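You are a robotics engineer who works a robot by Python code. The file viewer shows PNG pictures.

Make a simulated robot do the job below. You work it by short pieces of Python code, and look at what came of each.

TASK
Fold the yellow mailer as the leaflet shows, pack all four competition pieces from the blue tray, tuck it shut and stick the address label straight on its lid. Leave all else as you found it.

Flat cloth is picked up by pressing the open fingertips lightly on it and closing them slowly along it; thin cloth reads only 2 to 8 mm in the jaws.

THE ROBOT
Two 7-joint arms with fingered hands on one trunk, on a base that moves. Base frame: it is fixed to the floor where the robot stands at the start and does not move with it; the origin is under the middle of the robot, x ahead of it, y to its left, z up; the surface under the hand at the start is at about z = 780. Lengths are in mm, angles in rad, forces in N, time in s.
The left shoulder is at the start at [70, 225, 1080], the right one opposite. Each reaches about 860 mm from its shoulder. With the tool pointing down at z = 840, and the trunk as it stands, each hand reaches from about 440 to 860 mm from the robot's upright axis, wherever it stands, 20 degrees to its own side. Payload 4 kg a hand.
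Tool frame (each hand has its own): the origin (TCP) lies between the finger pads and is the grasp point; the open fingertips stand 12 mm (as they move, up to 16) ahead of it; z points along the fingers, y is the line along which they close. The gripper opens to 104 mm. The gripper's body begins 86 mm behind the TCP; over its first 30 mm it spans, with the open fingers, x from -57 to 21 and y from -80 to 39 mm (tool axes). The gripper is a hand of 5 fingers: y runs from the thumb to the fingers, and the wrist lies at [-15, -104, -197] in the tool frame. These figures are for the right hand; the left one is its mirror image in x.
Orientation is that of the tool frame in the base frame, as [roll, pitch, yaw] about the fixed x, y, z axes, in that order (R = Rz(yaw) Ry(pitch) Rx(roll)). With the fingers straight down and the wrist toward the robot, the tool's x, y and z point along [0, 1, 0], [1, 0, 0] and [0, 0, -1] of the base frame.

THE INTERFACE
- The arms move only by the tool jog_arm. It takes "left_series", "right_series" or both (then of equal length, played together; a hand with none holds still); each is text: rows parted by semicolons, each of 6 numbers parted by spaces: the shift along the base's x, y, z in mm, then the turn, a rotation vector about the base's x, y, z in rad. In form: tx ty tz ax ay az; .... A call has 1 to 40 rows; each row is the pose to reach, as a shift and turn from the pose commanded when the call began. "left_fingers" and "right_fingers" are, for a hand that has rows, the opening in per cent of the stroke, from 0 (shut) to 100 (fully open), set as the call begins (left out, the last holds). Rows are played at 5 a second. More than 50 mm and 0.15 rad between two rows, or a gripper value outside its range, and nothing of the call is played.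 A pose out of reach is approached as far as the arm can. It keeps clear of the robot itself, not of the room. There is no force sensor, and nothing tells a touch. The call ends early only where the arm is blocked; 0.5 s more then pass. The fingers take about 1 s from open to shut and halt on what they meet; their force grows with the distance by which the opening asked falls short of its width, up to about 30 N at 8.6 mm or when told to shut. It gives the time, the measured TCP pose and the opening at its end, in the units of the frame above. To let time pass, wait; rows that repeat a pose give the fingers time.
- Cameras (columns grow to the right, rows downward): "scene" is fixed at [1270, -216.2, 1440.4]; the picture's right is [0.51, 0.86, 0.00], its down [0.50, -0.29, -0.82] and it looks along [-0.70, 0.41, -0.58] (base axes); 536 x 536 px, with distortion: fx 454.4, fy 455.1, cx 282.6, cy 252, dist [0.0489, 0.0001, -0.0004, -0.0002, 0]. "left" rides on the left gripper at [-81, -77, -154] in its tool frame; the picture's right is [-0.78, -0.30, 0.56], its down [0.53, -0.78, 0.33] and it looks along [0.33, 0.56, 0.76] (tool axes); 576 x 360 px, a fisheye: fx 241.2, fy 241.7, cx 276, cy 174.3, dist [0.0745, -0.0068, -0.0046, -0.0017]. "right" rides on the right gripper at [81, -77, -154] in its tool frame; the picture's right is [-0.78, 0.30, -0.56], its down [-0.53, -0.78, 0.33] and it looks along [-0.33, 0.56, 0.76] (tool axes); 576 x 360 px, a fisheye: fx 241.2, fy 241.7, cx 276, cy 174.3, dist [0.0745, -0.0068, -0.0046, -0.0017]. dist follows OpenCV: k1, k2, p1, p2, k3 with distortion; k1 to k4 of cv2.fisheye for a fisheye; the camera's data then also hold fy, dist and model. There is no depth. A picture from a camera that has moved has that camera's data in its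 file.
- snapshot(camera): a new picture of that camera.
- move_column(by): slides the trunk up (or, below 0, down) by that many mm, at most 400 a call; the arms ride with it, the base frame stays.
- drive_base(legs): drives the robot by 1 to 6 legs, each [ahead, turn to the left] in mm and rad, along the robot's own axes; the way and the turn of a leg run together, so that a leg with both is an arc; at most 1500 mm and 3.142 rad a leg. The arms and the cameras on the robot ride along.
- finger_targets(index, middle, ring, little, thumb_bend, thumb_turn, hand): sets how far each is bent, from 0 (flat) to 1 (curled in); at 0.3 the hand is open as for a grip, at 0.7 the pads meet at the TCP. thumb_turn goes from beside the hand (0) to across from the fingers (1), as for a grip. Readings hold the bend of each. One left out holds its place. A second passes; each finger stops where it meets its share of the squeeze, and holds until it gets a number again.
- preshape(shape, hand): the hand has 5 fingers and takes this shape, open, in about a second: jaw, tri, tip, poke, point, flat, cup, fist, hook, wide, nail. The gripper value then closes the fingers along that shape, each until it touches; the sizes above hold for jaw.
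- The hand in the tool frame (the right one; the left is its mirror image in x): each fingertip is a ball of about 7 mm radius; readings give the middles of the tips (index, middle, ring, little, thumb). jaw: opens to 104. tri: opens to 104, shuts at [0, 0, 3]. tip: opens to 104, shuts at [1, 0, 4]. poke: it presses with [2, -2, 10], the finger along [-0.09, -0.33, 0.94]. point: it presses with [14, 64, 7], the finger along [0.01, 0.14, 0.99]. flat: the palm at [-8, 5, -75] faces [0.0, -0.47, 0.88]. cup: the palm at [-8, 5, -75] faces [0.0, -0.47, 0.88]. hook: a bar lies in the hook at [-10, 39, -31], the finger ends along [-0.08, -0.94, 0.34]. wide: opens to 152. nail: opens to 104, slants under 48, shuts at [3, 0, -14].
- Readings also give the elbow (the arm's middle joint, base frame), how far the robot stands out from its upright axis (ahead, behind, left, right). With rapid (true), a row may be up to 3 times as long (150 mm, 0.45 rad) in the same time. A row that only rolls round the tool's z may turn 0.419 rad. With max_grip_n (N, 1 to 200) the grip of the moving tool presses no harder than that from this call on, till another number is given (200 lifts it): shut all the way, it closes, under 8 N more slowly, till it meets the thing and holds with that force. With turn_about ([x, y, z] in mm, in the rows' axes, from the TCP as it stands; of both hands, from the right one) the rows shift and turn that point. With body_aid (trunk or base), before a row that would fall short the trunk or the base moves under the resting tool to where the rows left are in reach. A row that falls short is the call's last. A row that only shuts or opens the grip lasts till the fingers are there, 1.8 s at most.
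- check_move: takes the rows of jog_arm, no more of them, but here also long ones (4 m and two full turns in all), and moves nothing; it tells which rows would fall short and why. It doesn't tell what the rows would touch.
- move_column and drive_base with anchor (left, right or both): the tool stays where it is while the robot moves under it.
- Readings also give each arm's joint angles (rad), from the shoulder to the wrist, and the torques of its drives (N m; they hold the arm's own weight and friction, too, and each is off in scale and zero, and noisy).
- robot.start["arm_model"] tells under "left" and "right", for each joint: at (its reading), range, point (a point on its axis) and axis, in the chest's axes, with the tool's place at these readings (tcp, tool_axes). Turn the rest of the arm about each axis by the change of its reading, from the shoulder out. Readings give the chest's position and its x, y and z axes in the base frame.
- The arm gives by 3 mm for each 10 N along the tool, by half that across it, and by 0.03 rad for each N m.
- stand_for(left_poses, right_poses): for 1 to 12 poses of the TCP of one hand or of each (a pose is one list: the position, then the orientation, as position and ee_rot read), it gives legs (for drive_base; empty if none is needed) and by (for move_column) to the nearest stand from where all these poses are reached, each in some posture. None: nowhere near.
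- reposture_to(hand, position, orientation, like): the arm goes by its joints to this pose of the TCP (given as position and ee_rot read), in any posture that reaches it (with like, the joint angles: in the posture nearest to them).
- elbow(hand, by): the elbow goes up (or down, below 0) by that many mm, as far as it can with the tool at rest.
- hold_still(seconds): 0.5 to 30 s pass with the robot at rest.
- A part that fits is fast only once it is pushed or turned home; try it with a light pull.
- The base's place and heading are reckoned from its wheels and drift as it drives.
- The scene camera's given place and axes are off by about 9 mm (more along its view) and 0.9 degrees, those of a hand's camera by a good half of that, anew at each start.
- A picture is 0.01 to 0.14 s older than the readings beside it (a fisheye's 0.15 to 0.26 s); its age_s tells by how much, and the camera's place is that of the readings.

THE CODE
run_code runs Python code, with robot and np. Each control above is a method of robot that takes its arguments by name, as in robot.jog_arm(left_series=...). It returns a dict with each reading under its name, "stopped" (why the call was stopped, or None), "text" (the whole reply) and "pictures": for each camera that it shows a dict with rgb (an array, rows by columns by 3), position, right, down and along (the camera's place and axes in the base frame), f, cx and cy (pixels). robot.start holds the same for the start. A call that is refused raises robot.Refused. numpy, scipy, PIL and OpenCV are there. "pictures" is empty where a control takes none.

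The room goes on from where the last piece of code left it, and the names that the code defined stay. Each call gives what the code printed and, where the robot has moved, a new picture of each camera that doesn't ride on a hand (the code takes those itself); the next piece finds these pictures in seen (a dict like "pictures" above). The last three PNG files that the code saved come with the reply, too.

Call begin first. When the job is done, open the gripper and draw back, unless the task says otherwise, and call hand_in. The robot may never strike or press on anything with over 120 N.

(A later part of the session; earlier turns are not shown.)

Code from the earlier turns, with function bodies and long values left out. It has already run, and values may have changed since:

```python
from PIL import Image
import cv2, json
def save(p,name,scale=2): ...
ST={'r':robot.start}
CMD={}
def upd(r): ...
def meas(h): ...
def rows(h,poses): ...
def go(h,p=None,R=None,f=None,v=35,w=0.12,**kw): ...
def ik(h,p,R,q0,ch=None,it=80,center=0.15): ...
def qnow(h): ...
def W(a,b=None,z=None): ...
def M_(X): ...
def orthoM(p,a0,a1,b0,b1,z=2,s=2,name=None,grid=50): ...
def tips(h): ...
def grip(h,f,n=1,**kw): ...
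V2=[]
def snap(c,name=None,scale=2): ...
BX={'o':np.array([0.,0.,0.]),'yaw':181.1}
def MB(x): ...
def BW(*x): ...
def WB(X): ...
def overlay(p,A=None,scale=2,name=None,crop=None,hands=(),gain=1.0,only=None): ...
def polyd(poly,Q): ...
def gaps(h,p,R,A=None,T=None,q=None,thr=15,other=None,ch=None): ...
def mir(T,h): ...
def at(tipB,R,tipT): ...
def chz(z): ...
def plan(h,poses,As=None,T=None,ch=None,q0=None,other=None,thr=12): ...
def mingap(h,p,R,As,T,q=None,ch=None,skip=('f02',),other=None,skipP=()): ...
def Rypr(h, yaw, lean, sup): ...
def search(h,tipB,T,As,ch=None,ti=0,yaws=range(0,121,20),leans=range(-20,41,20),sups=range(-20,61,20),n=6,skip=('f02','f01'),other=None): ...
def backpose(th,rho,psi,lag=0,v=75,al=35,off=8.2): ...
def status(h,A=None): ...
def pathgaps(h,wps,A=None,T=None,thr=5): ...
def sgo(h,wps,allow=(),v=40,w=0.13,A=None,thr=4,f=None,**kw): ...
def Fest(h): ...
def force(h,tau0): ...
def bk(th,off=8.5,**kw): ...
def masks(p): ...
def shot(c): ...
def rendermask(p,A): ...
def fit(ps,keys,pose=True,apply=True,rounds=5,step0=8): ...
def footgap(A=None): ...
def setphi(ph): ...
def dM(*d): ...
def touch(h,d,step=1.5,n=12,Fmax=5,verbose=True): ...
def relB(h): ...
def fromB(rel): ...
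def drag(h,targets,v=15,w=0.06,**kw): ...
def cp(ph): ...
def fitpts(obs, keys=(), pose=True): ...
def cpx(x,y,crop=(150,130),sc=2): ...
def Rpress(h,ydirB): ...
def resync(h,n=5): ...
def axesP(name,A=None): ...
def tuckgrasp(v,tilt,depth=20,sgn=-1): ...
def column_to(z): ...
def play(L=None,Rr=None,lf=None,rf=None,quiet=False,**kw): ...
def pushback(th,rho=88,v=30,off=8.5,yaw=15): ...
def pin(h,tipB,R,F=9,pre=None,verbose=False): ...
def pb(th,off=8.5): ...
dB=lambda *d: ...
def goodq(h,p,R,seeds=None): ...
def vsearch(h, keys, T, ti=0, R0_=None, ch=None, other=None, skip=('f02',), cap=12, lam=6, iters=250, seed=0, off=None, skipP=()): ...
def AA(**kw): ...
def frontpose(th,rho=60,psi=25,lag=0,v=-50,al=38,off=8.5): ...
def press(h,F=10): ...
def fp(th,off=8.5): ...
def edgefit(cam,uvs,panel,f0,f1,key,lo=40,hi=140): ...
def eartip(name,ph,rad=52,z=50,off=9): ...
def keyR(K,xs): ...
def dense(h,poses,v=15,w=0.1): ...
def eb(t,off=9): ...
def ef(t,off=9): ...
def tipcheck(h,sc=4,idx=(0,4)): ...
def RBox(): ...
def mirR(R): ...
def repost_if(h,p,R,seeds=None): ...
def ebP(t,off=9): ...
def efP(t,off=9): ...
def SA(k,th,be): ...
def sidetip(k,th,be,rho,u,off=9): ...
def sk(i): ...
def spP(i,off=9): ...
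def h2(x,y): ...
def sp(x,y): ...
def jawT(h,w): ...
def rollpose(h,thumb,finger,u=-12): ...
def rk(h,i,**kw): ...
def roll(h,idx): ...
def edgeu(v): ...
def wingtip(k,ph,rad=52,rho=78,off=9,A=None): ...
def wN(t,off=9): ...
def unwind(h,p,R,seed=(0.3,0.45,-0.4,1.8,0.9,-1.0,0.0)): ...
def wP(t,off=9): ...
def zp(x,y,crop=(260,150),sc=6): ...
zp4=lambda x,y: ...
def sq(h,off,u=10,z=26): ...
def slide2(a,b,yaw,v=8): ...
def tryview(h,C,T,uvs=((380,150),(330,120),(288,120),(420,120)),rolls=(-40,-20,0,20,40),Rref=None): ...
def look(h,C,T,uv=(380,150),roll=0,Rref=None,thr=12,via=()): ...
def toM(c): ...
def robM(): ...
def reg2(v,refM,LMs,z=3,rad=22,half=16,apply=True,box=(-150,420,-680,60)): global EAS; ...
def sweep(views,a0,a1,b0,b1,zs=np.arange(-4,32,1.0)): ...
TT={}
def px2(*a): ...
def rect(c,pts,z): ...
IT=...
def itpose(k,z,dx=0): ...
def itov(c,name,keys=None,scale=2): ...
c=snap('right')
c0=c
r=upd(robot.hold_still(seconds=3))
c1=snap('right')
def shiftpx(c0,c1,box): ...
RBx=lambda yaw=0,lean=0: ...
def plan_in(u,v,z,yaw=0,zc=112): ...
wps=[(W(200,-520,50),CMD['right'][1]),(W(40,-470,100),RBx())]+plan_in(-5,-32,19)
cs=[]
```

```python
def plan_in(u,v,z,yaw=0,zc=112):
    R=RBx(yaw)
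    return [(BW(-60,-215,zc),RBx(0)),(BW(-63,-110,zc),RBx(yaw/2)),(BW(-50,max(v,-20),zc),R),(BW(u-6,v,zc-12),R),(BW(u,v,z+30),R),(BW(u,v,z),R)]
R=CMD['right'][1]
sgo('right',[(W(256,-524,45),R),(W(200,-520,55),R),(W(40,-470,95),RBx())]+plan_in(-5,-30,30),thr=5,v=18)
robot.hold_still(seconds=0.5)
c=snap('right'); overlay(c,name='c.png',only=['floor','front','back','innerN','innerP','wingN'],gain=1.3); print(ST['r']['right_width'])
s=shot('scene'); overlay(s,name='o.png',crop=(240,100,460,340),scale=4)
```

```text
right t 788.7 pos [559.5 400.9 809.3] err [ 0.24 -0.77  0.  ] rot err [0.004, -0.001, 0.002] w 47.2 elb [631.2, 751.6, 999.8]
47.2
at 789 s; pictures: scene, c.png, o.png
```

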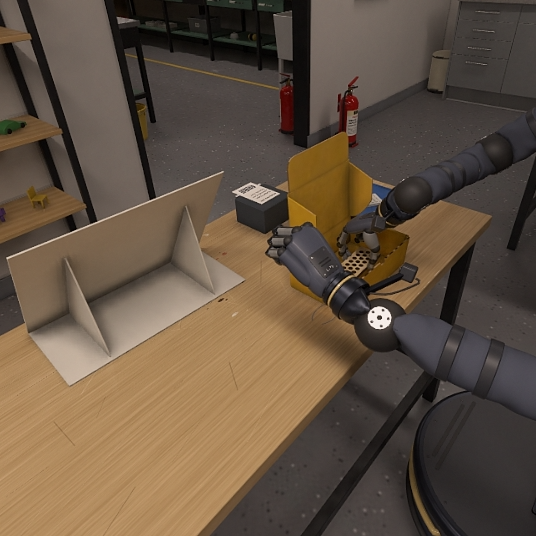

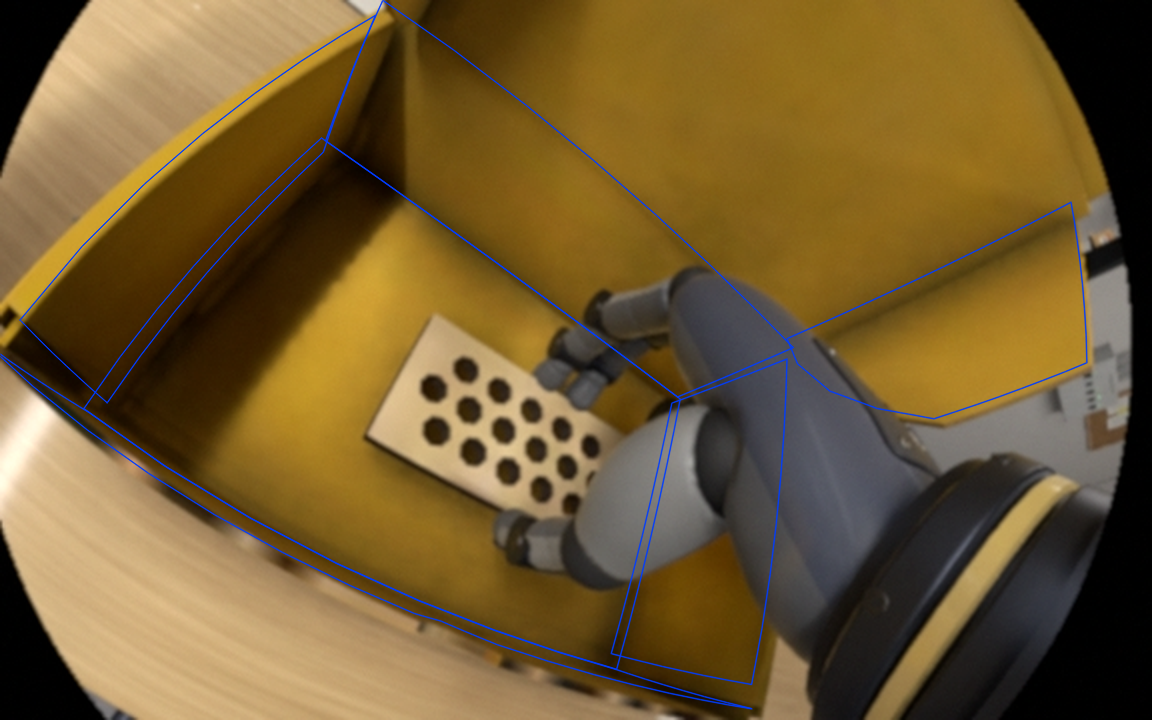

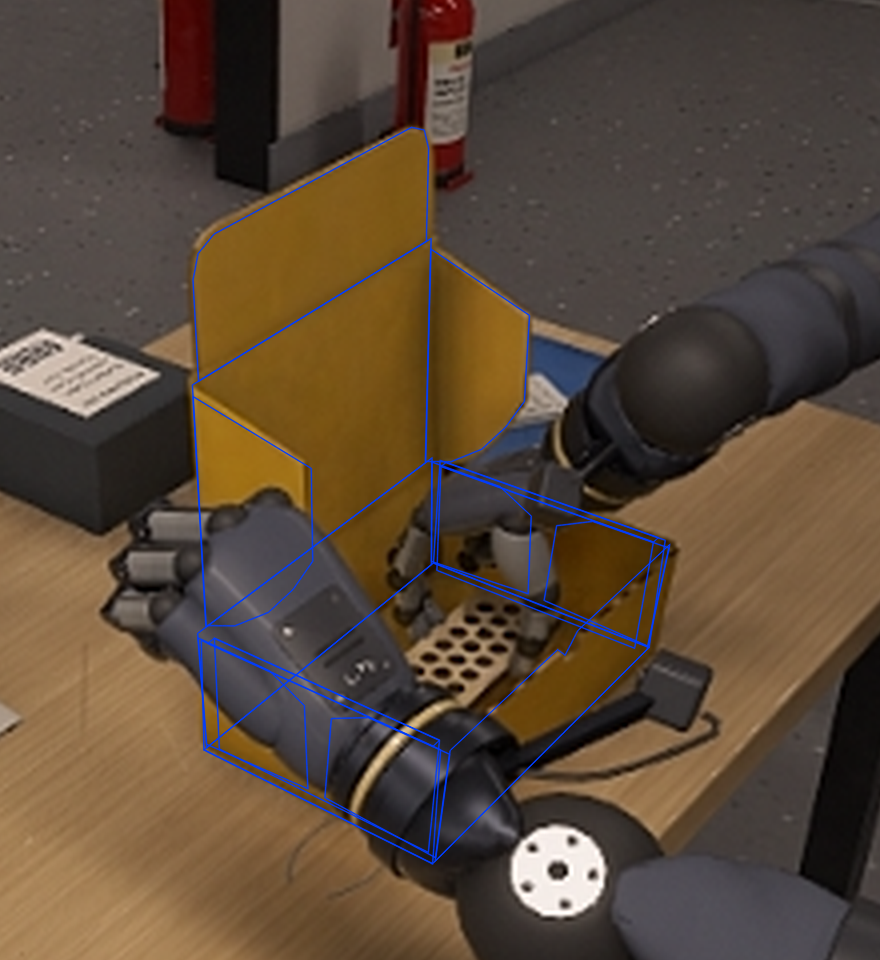

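```python
go('right',BW(-5,-32,20),v=4,quiet=True)
touch('right',(0,0,-1),step=1.2,n=7,Fmax=2.2)
grip('right',62,4)
def out(zc=112):
    u,v,z=WB(CMD['right'][0]); R=CMD['right'][1]
    return [(BW(u,v,z+25),R),(BW(u-6,v,zc-12),R),(BW(-55,max(v,-20),zc),R)]
sgo('right',out(),thr=-3,v=15)
robot.hold_still(seconds=0.5)
c=snap('right'); save(c,'c.png',2)
```

```text
0 cmdM [ -26.2 -198.7   18.8] F [-0.9 -1.   1.4] dtips [0. 0. 0. 0. 0.]
1 cmdM [ -26.2 -198.7   17.6] F [ 0.3 -1.2  0.4] dtips [0. 0. 0. 0. 0.]
2 cmdM [ -26.2 -198.7   16.4] F [ 0.7 -1.3 -0.1] dtips [0. 0. 0. 0. 0.]
3 cmdM [ -26.2 -198.7   15.2] F [-0.3  0.4  2.2] dtips [0.  0.  0.  0.  1.7]
4 cmdM [ -26.2 -198.7   14. ] F [-1.7 -2.1  6.8] dtips [0.  0.  0.  0.  1.7]
right t 797.2 pos [610.6 404.9 889.5] err [ 0.44  0.24 -1.8 ] rot err [0.004, 0.001, 0.002] w 62.7 elb [612.0, 736.3, 1028.1]
at 798 s; pictures: scene, c.png
```

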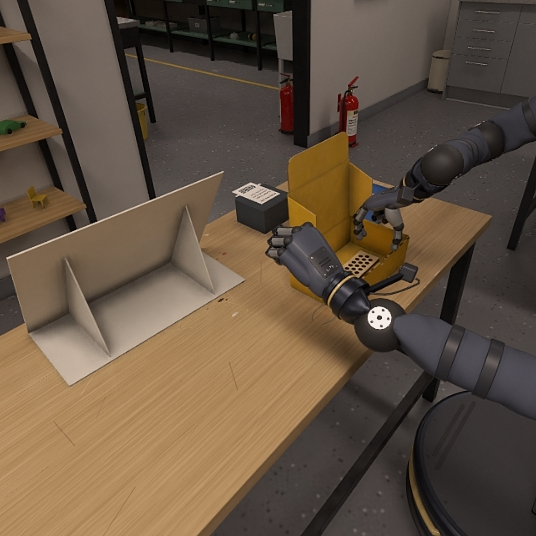

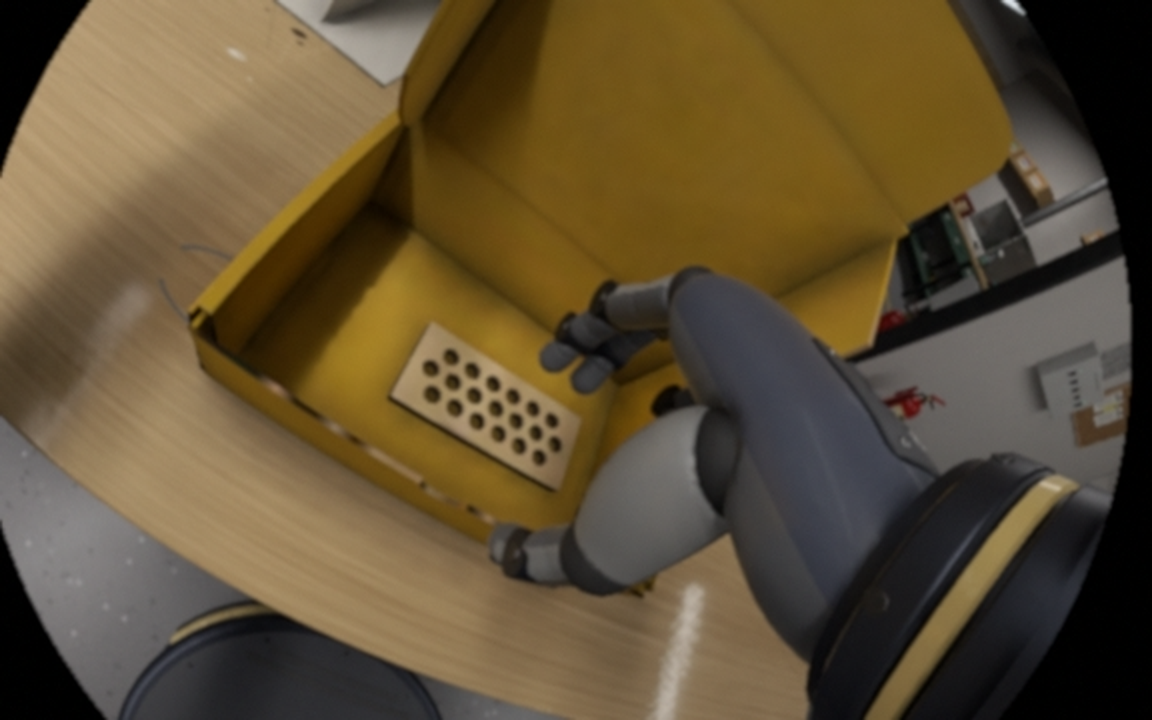

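```python
IT['gear']['yaw']=8
for yaw in (0,15,30):
  for u,v in ((-5,63),):
    R=RBx(yaw); p=BW(u,v,16); q,e,pts,m=ik('right',p,R,qnow('right'))
    print(yaw,u,v,round(e,1),round(m,2),gaps('right',p,R,None,TT[('tri',65)],q,25), robot.check_move(right_series=rows('right',plan_in(u,v,16,yaw)))['text'][:200])
def back_out(zc=112): return [(BW(-63,-110,zc),RBx()),(BW(-60,-215,zc),RBx()),(W(30,-450,100),RBx())]
p,R=itpose('gear',40)
sgo('right',back_out()+[(p+dM(0,-20,50),R),(p,R)],thr=5,v=30,f=72)
robot.hold_still(seconds=0.5)
c=snap('right'); itov(c,'c.png',['gear','case','block'])
```

```text
0 -5 63 0.0 0.09 {'floor': ('t2', 2.2), 'front': ('t2', 22.8), 'back': ('f10', 14.3), 'lid': ('f10', 23.1), 'wingP': ('palm', 19.0), 'table': ('t2', 4.6)} right hand would fall short: row 6 (row 6: the arm would meet the robot's body; short by 25.0 mm and 0.0 rad; the last pose is in reach with the trunk moved by -50.0 mm; with body_aid the robot looks 
15 -5 63 0.0 0.18 {'floor': ('t2', 2.2), 'front': ('t2', 24.4), 'back': ('f10', 13.9), 'lid': ('f10', 22.7), 'bearP': ('f00', 21.9), 'sideP': ('f00', 24.4), 'spineP': ('f00', 20.4), 'innerP': ('f00', 18.4), 'wingP': ('palm', 12.2), 'table': ('t2', 4.6)} every row is in reach
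right fingertips at the last pose, as now bent (base frame): [[554.0, 284.0, 791.0], [545.0, 299.0, 791.0], [578.0, 335.0, 851.0], [573.0, 346.0, 857.0], [618.0, 331.0, 792.0]]
30 -5 63 0.0 0.25 {'floor': ('t2', 2.2), 'back': ('f10', 17.8), 'lid': ('palm', 24.3), 'bearP': ('f00', 10.0), 'sideP': ('f00', 12.5), 'spineP': ('f00', 10.4), 'innerP': ('f00', 6.5), 'wingP': ('palm', 9.3), 'table': ('t2', 4.6)} every row is in reach
right fingertips at the last pose, as now bent (base frame): [[562.0, 277.0, 791.0], [549.0, 290.0, 791.0], [572.0, 333.0, 851.0], [564.0, 342.0, 857.0], [612.0, 339.0, 792.0]]
right t 802.0 pos [342.2 546.2 816.5] err [ 0.29  0.38 -2.8 ] rot err [-0.001, 0.001, 0.003] w 73.1 elb [568.8, 877.8, 1064.0]
at 802 s; pictures: scene, c.png
```

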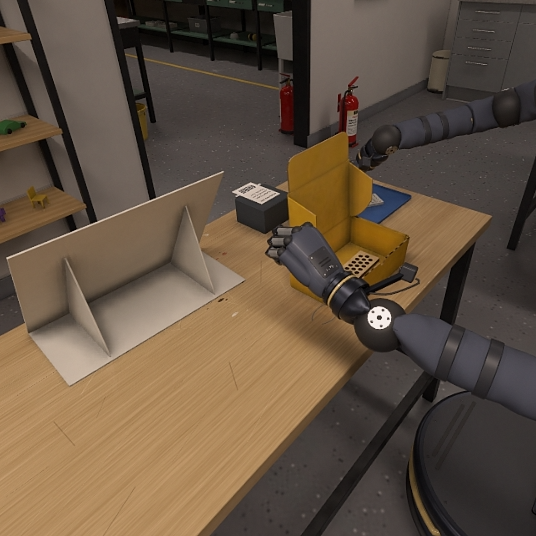

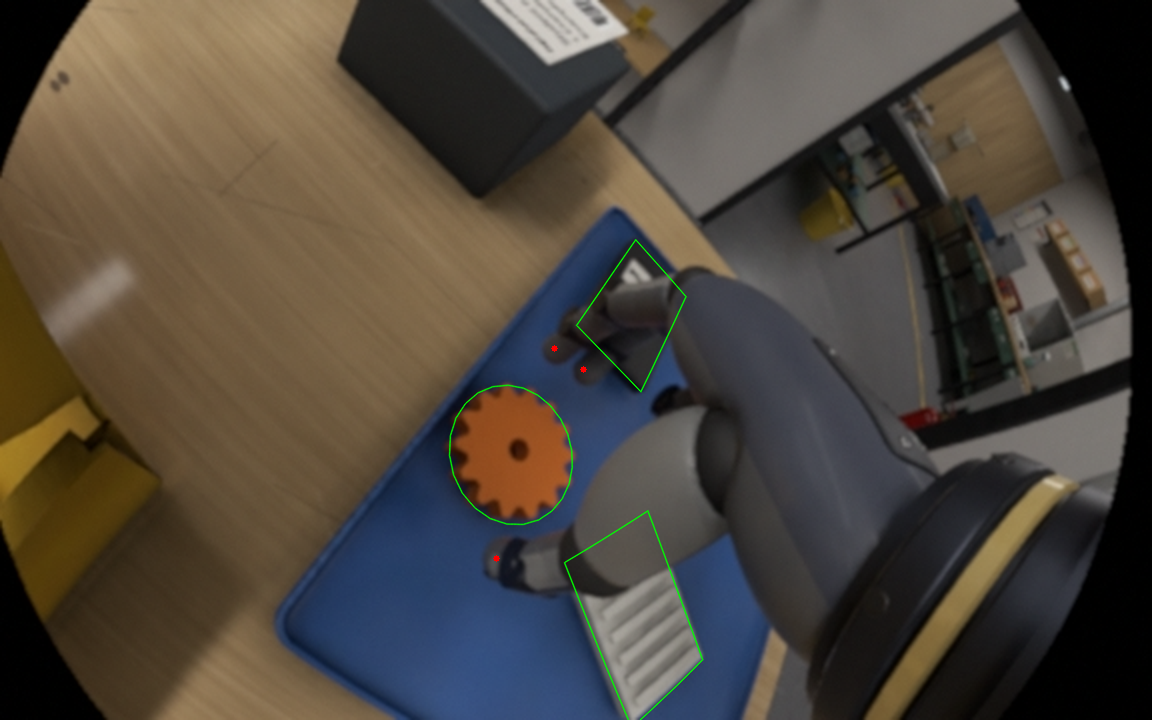

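```python
def pick(k,dx=0,F=12):
    p,R=itpose(k,20.5,dx); go('right',p,R,v=5,quiet=True)
    touch('right',(0,0,-1),step=1.3,n=7,Fmax=2.5)
    go('right',CMD['right'][0]+[0,0,1.3],quiet=True); z=M_(CMD['right'][0])[2]
    r=grip('right',0,1,max_grip_n=F); r=grip('right',0,3); print('z',z,r['right_width'],np.round(tips('right'),1)[[0,1,4]].tolist())
    c0=snap('right')
    r=go('right',CMD['right'][0]+[0,0,20],v=4); robot.hold_still(seconds=1.0)
    c1=snap('right')
    Image.fromarray(np.hstack([np.array(Image.fromarray(x['rgb']).crop((170,140,340,300)).resize((680,640),Image.LANCZOS)) for x in (c0,c1)])).save('z.png')
pick('gear')
```

```text
0 cmdM [ 137.3 -400.    19.2] F [-1.7 -1.   1.7] dtips [0. 0. 0. 0. 0.]
1 cmdM [ 137.3 -400.    17.9] F [-1.4 -0.4  0.8] dtips [0. 0. 0. 0. 0.]
2 cmdM [ 137.3 -400.    16.6] F [ 0.5 -0.2  1.2] dtips [0. 0. 0. 0. 0.]
3 cmdM [ 137.3 -400.    15.3] F [ 1.2 -0.2  2.5] dtips [0. 0. 0. 0. 0.]
4 cmdM [ 137.3 -400.    14. ] F [1.8 0.2 2.6] dtips [0.  0.9 0.  0.  0. ]
z 15.300000000000182 47.3 [[8.8, 29.5, 4.1], [-8.7, 28.8, 4.7], [0.4, -33.5, 3.3]]
right t 810.3 pos [342.6 545.7 815.5] err [ 0.69 -0.12  0.9 ] rot err [-0.002, 0.002, 0.002] w 47.0 elb [571.3, 877.1, 1067.4]
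at 811 s; pictures: scene, z.png
```

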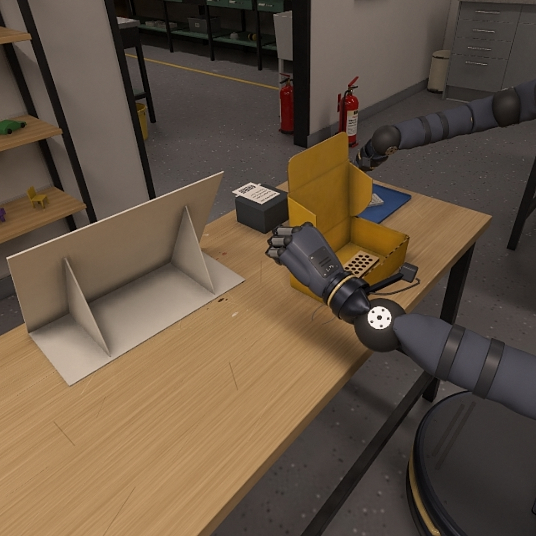

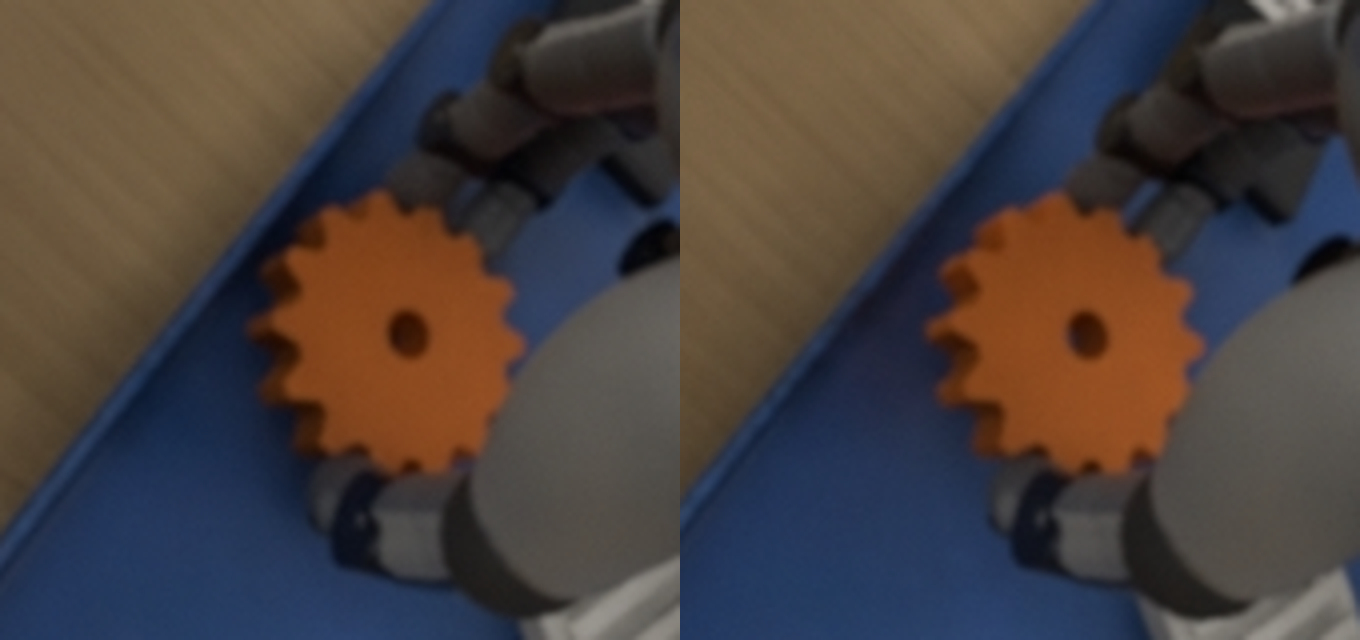

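```python
sgo('left',[(W(-70,230,240),Rypr('left',-25,65,20))],thr=20)
R=CMD['right'][1]
sgo('right',[(W(137,-410,60),R),(W(120,-450,80),R),(W(30,-450,100),RBx())]+plan_in(-5,65,30,15),thr=5,v=20)
robot.hold_still(seconds=0.5)
c=snap('right'); save(c,'c.png',2); print(ST['r']['right_width']); status('right')
```

```text
left t 812.8 pos [ 733.8    8.3 1017.2] err [ 3.21 -0.13 -2.1 ] rot err [0.006, -0.002, -0.001] w 0.0 elb [1169.4, 298.2, 992.7]
NOT MOVED, gaps {'wingP': ('palm', 4.1)}
Traceback (most recent call last):
  File "code145", line 3, in <module>
    sgo('right',[(W(137,-410,60),R),(W(120,-450,80),R),(W(30,-450,100),RBx())]+plan_in(-5,65,30,15),thr=5,v=20)
    ~~~^^^^^^^^^^^^^^^^^^^^^^^^^^^^^^^^^^^^^^^^^^^^^^^^^^^^^^^^^^^^^^^^^^^^^^^^^^^^^^^^^^^^^^^^^^^^^^^^^^^^^^^^
  File "code41", line 13, in sgo
    if g: print('NOT MOVED, gaps',g); raise RuntimeError('gap')
                                      ^^^^^^^^^^^^^^^^^^^^^^^^^
RuntimeError: gap
at 813 s; pictures: scene
```

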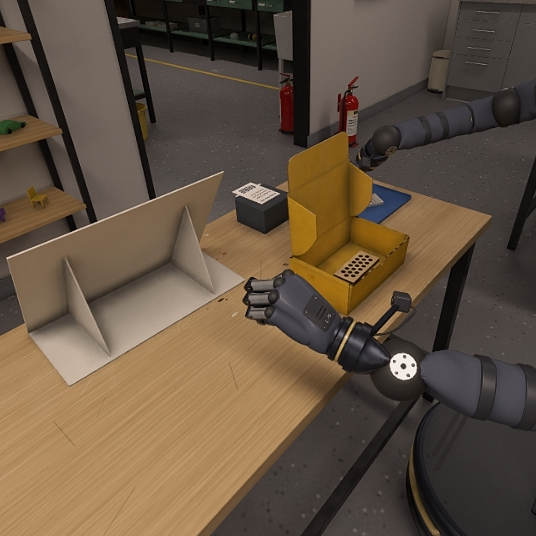

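```python
R=CMD['right'][1]
sgo('right',[(W(137,-410,60),R),(W(120,-450,80),R),(W(30,-450,100),RBx())]+plan_in(-8,45,38,12)+[(BW(-8,65,30),RBx(12))],thr=5,v=20)
robot.hold_still(seconds=0.5)
c=snap('right'); save(c,'c.png',2); print(ST['r']['right_width']); status('right')
```

```text
right t 821.2 pos [584.9 308.9 807.9] err [-1.31 -1.63 -1.4 ] rot err [0.003, 0.003, 0.003] w 46.5 elb [638.2, 676.2, 1033.9]
46.5
right tipB [20.7 81.1 24.5] thumbB [-39.2  57.6  25.2] q [ 0.91 -0.25 -1.57  1.23  0.28 -1.35  1.37] elb [-185. -434.  255.] {'wingP': ('palm', 6.8)}
at 822 s; pictures: scene, c.png
```

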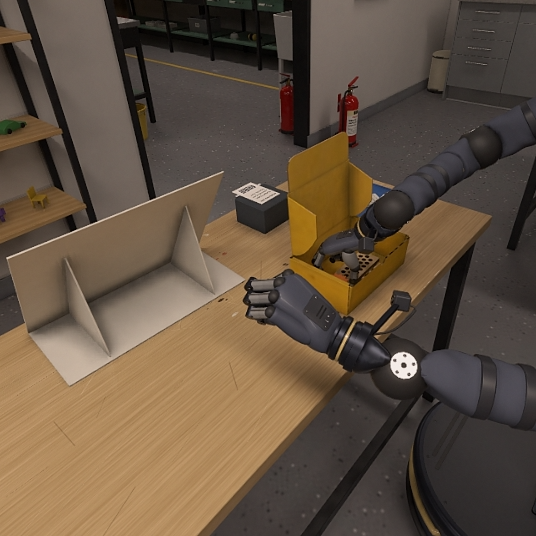

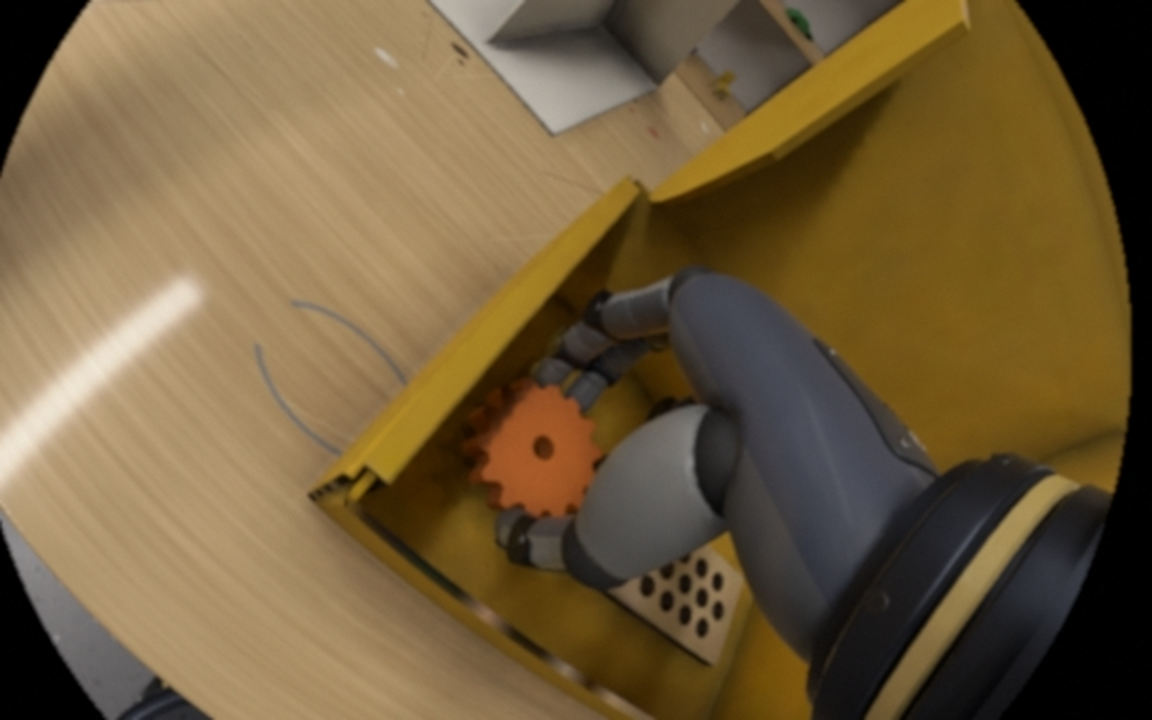

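```python
go('right',BW(-8,65,20),v=4,quiet=True)
touch('right',(0,0,-1),step=1.2,n=5,Fmax=2.5)
grip('right',64,4)
R=CMD['right'][1]
sgo('right',[(BW(-8,65,36),R),(BW(-8,45,45),R),(BW(-12,35,100),R),(BW(-55,0,112),RBx())],thr=-3,v=15)
robot.hold_still(seconds=0.5)
c=snap('right'); save(c,'in.png',2)
p,R=itpose('block',40,dx=8)
sgo('right',back_out()+[(p+dM(0,0,50),R),(p,R)],thr=5,v=30,f=70)
robot.hold_still(seconds=0.5)
c=snap('right'); itov(c,'c.png',['case','block']); status('right')
```

```text
0 cmdM [ -24.1 -101.7   18.8] F [-0.8 -1.5  2.6] dtips [0. 0. 0. 0. 0.]
right t 827.6 pos [616.8 385.4 891.5] err [1.58 0.09 0.2 ] rot err [0.003, -0.001, 0.001] w 67.3 elb [602.7, 712.7, 1049.8]
right t 832.5 pos [339.1 639.2 819.2] err [ 0.7  -1.43 -0.1 ] rot err [0.002, -0.002, 0.001] w 72.9 elb [569.2, 901.2, 1070.5]
right tipB [ 189.5 -331.1   36.1] thumbB [ 111.3 -292.2   37.1] q [ 1.01  0.47 -1.39  1.44  0.44 -1.42  1.61] elb [-187. -670.  291.] {}
at 833 s; pictures: scene, in.png, c.png
```

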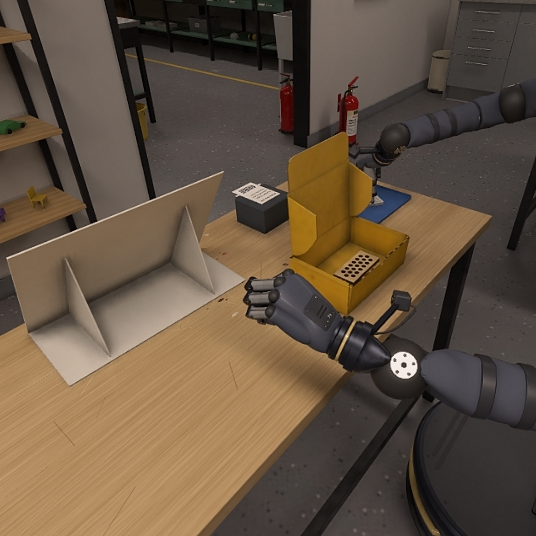

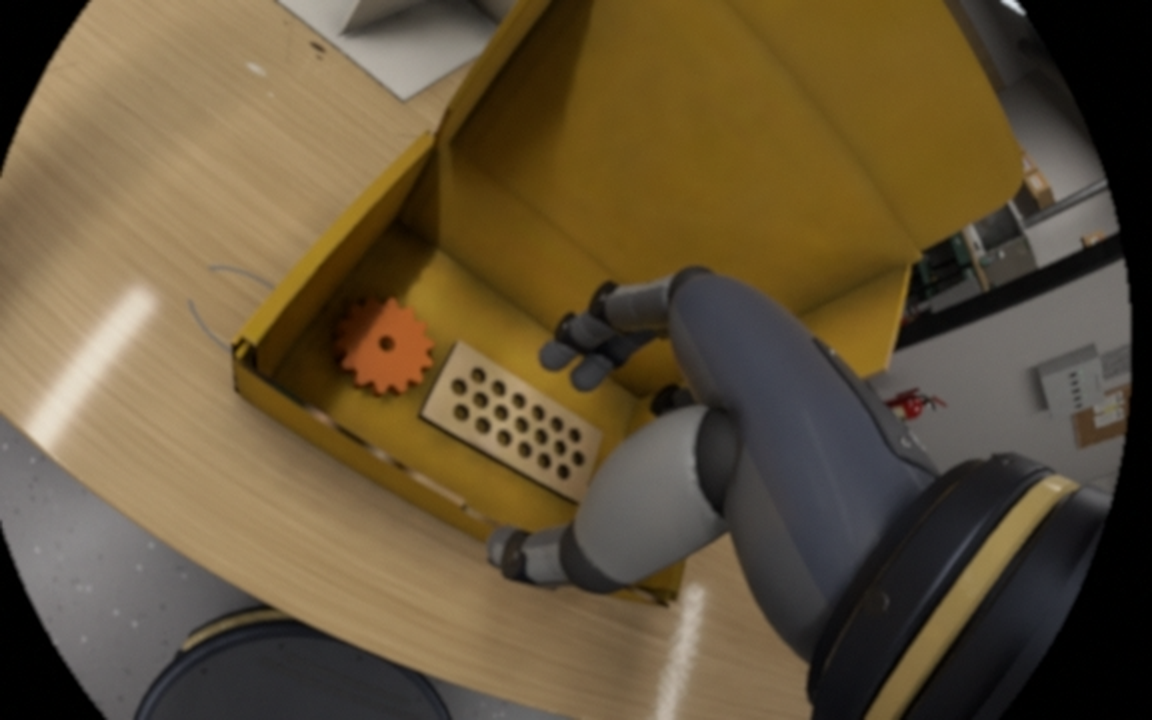

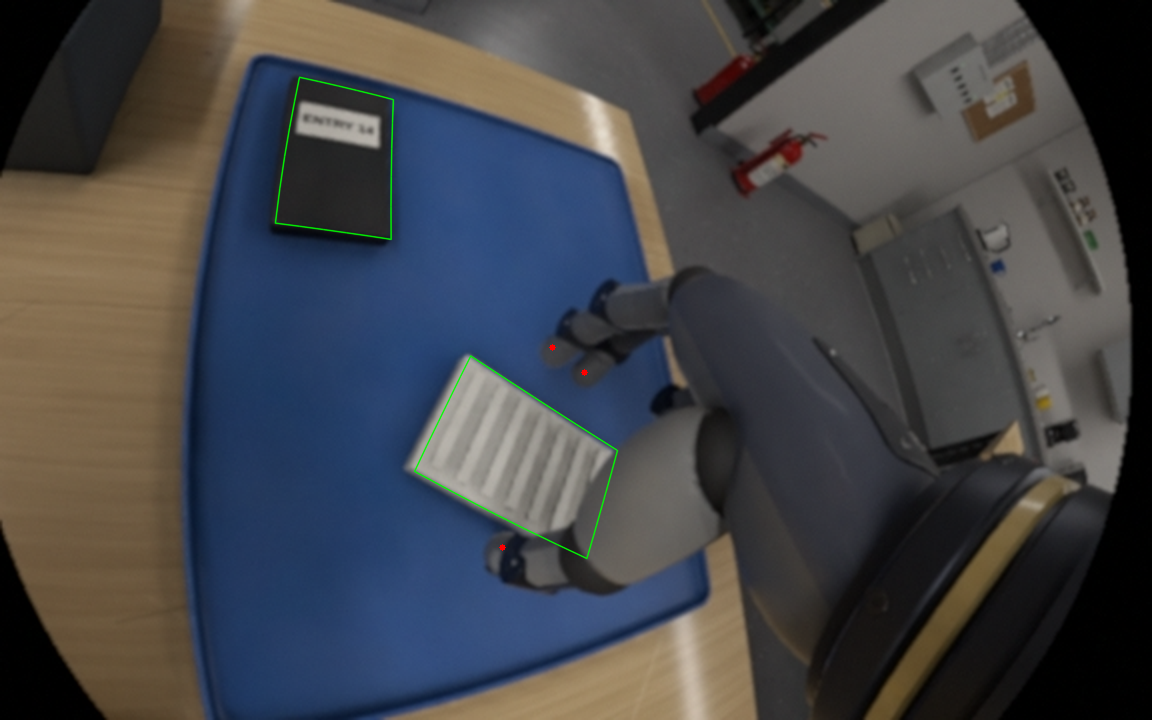

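```python
def pick(k,dx=0,F=12):
    p,R=itpose(k,20.5,dx); go('right',p,R,v=5,quiet=True); t0=Fest('right')[1]
    for z in (17.5,15.8,15.0):
        go('right',itpose(k,z,dx)[0],v=2,quiet=True); print(z,force('right',t0).round(1),M_(meas('right')[0]).round(1))
    r=grip('right',0,1,max_grip_n=F); r=grip('right',0,3); print(r['right_width'],np.round(tips('right'),1)[[0,1,4]].tolist())
    c0=snap('right')
    r=go('right',CMD['right'][0]+[0,0,20],v=4); robot.hold_still(seconds=1.0)
    c1=snap('right')
    Image.fromarray(np.hstack([np.array(Image.fromarray(x['rgb']).crop((170,140,340,300)).resize((680,640),Image.LANCZOS)) for x in (c0,c1)])).save('z.png')
pick('block',dx=8)
```

```text
17.5 [-0.   0.6  0. ] [ 110.8 -490.2   17.2]
15.8 [-0.9  0.3  2.7] [ 110.8 -490.1   16.9]
15.0 [-0.5  0.6  4.9] [ 111.9 -490.7   16.6]
49.9 [[9.3, 30.9, 4.1], [-7.5, 30.3, 3.7], [-1.0, -35.0, 2.5]]
right t 839.4 pos [340.2 639.9 813.3] err [ 1.8  -0.73 -1.  ] rot err [0.002, -0.002, -0.0] w 49.2 elb [571.9, 897.7, 1067.1]
at 840 s; pictures: scene, z.png
```

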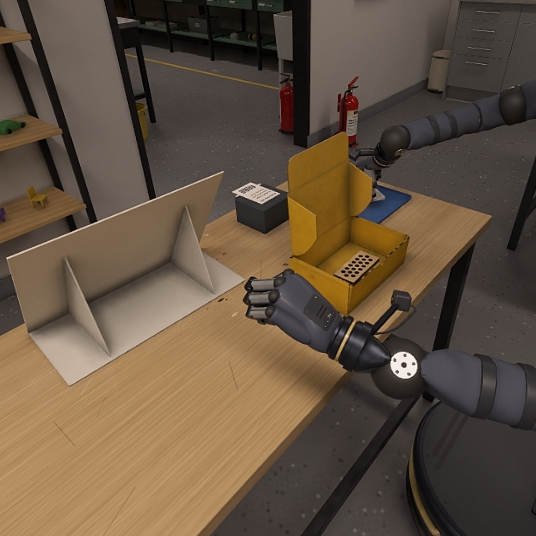

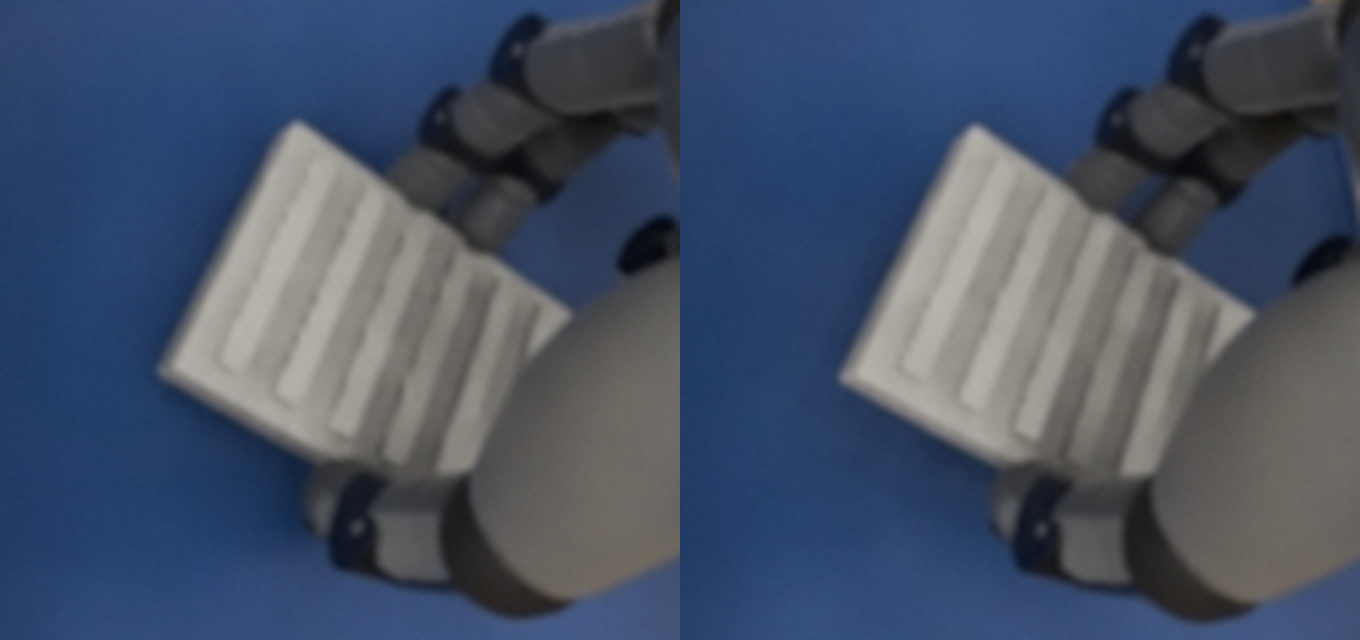

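```python
R=CMD['right'][1]
sgo('right',[(W(110,-492,65),R),(W(30,-460,100),RBx())]+plan_in(-5,-25,45)+[(BW(-5,-37,34),RBx())],thr=4,v=20)
robot.hold_still(seconds=0.5)
c=snap('right'); save(c,'c.png',2); print(ST['r']['right_width']); status('right')
t0=Fest('right')[1]
for z in (28,26,24.5,23):
    go('right',BW(-5,-37,z),v=2,quiet=True); F=force('right',t0); print(z,F.round(1),M_(meas('right')[0]).round(1))
    if F[2]>3.5: break
c=snap('right'); save(c,'c2.png',2)
```

```text
right t 847.5 pos [558.4 409.4 813. ] err [ 0.92  0.95 -0.3 ] rot err [0.002, -0.003, 0.006] w 0.1 elb [601.0, 754.9, 1030.6]
0.1
right tipB [ -4.  -28.8  29.3] thumbB [ -9.8 -37.5  31.4] q [ 0.92  0.02 -1.58  1.56  0.28 -1.53  1.56] elb [-173. -521.  251.] {}
28 [-0.1 -0.  -0.1] [ -27.1 -203.    27.7]
26 [-0.5 -1.2  0.4] [ -27.8 -203.8   26. ]
24.5 [ 0.2 -0.  -0. ] [ -27.3 -202.4   24.8]
23 [-0.9 -2.1  5.6] [ -27.  -202.2   24.5]
at 850 s; pictures: scene, c.png, c2.png
```

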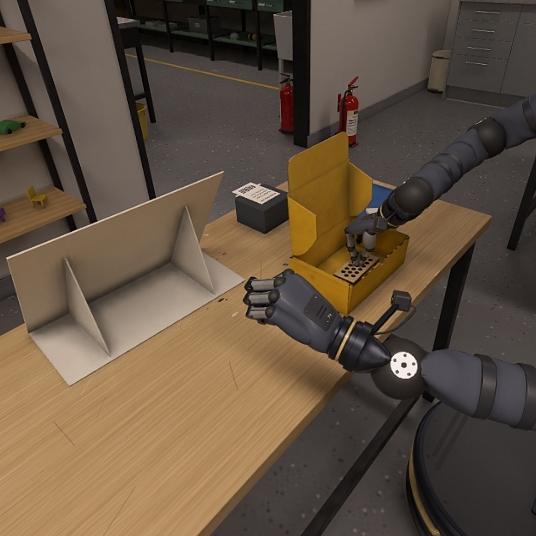

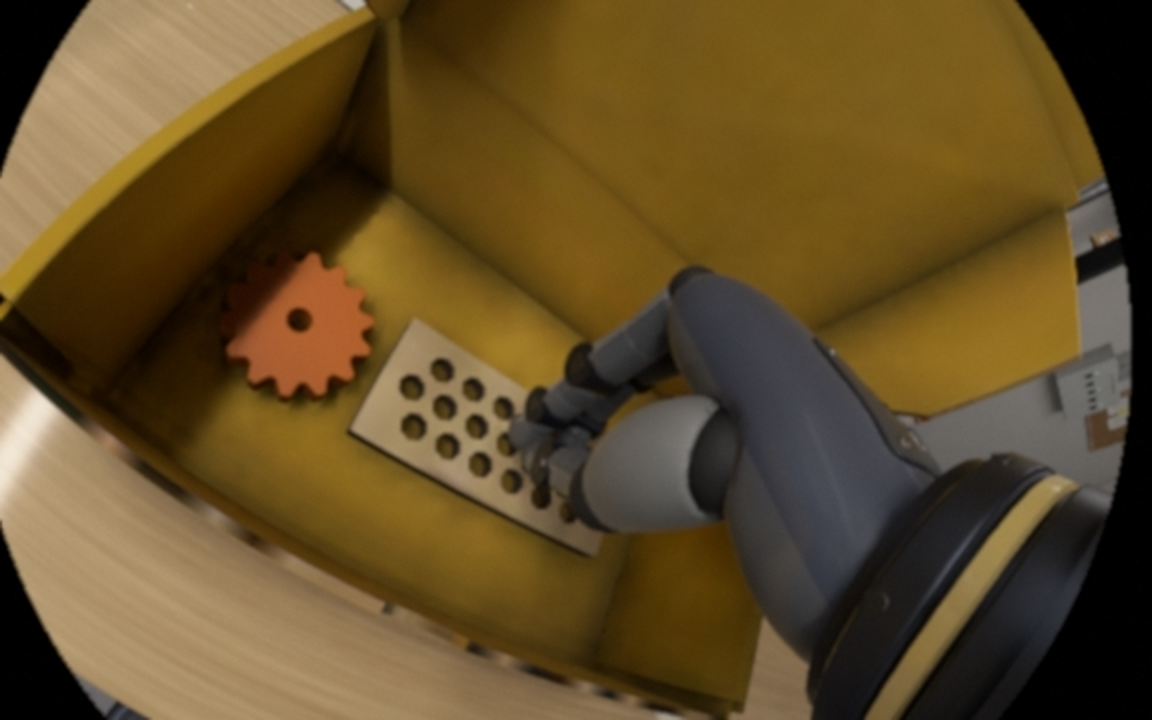

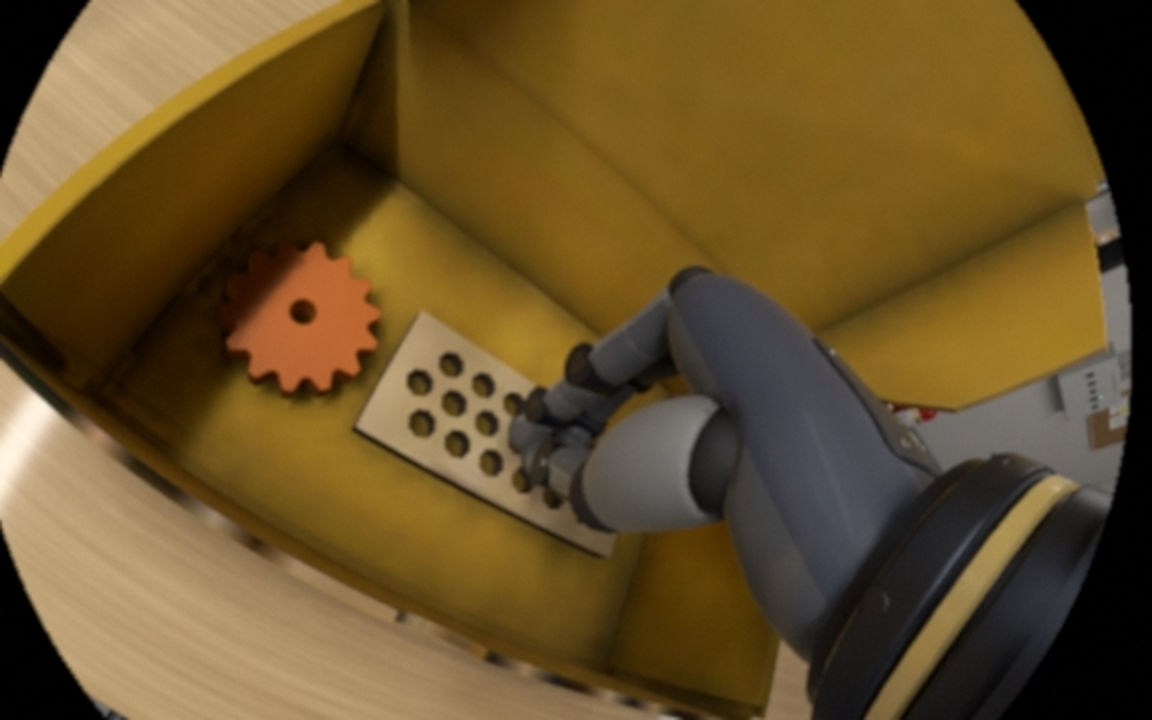

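```python
sgo('right',[(BW(-5,-30,50),RBx()),(BW(-11,-25,100),RBx()),(BW(-55,-20,112),RBx())]+back_out(),thr=-3,v=25)
c=look('right',(0,-470,290),(110,-470,0),(290,110),30); save(c,'c.png',2)
```

```text
right t 855.3 pos [428.8 625.  879.9] err [-0.18 -1.02  0.6 ] rot err [0.002, -0.003, 0.004] w 0.1 elb [580.4, 970.4, 1102.9]
at 858 s; pictures: scene, c.png
```

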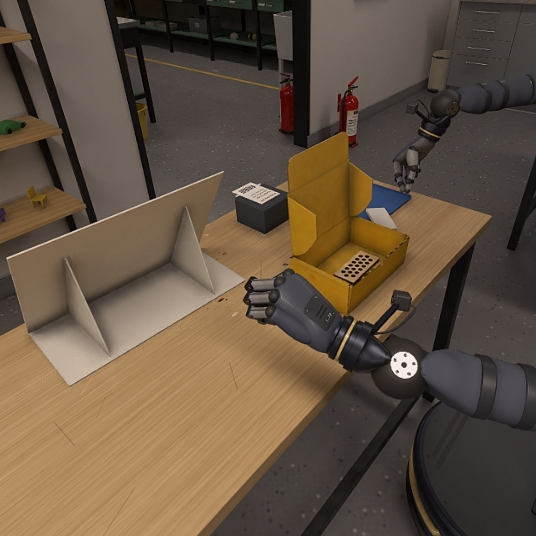

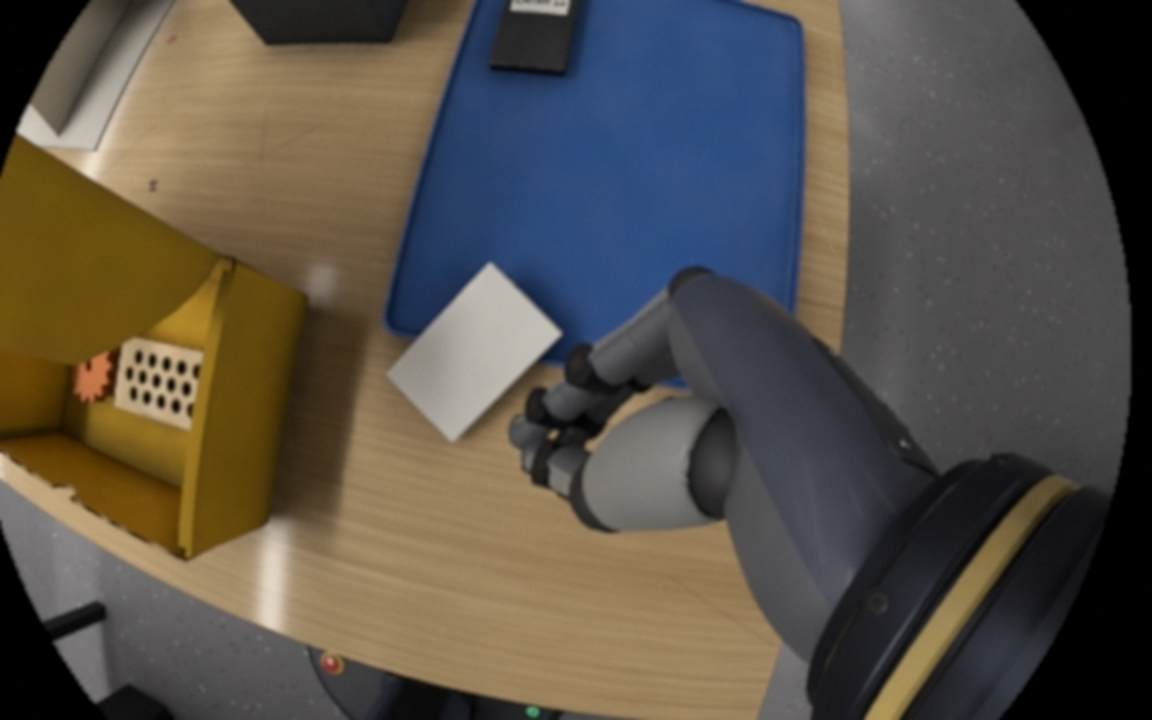

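```python
V1=c
V2=look('right',(-110,-470,210),(15,-410,0),(270,130),20); save(V2,'v2.png',2)
V3=look('right',(-10,-560,200),(15,-410,0),(250,150),10); save(V3,'v3.png',2)
orthoM(V1,-80,350,-660,-260,z=5,s=2,name='o.png')
```

```text
NOT MOVED, gaps {'table': ('f12', 8.0)}
Traceback (most recent call last):
  File "code151", line 2, in <module>
    V2=look('right',(-110,-470,210),(15,-410,0),(270,130),20); save(V2,'v2.png',2)
  File "code125", line 3, in look
    sgo(h,list(via)+[(p,R)],thr=thr,quiet=True); upd(robot.hold_still(seconds=0.5))
    ~~~^^^^^^^^^^^^^^^^^^^^^^^^^^^^^^^^^^^^^^^^
  File "code41", line 13, in sgo
    if g: print('NOT MOVED, gaps',g); raise RuntimeError('gap')
                                      ^^^^^^^^^^^^^^^^^^^^^^^^^
RuntimeError: gap
at 858 s; pictures: none, as the robot has not moved
```

```python
V2=look('right',(-100,-470,250),(15,-410,0),(250,110),20,thr=30); save(V2,'v2.png',2)
V3=look('right',(0,-560,240),(15,-410,0),(230,130),10,thr=30); save(V3,'v3.png',2)
orthoM(V1,-80,350,-660,-260,z=5,s=2,name='o.png')
```

```text
at 861 s; pictures: scene, v2.png, v3.png, o.png
```

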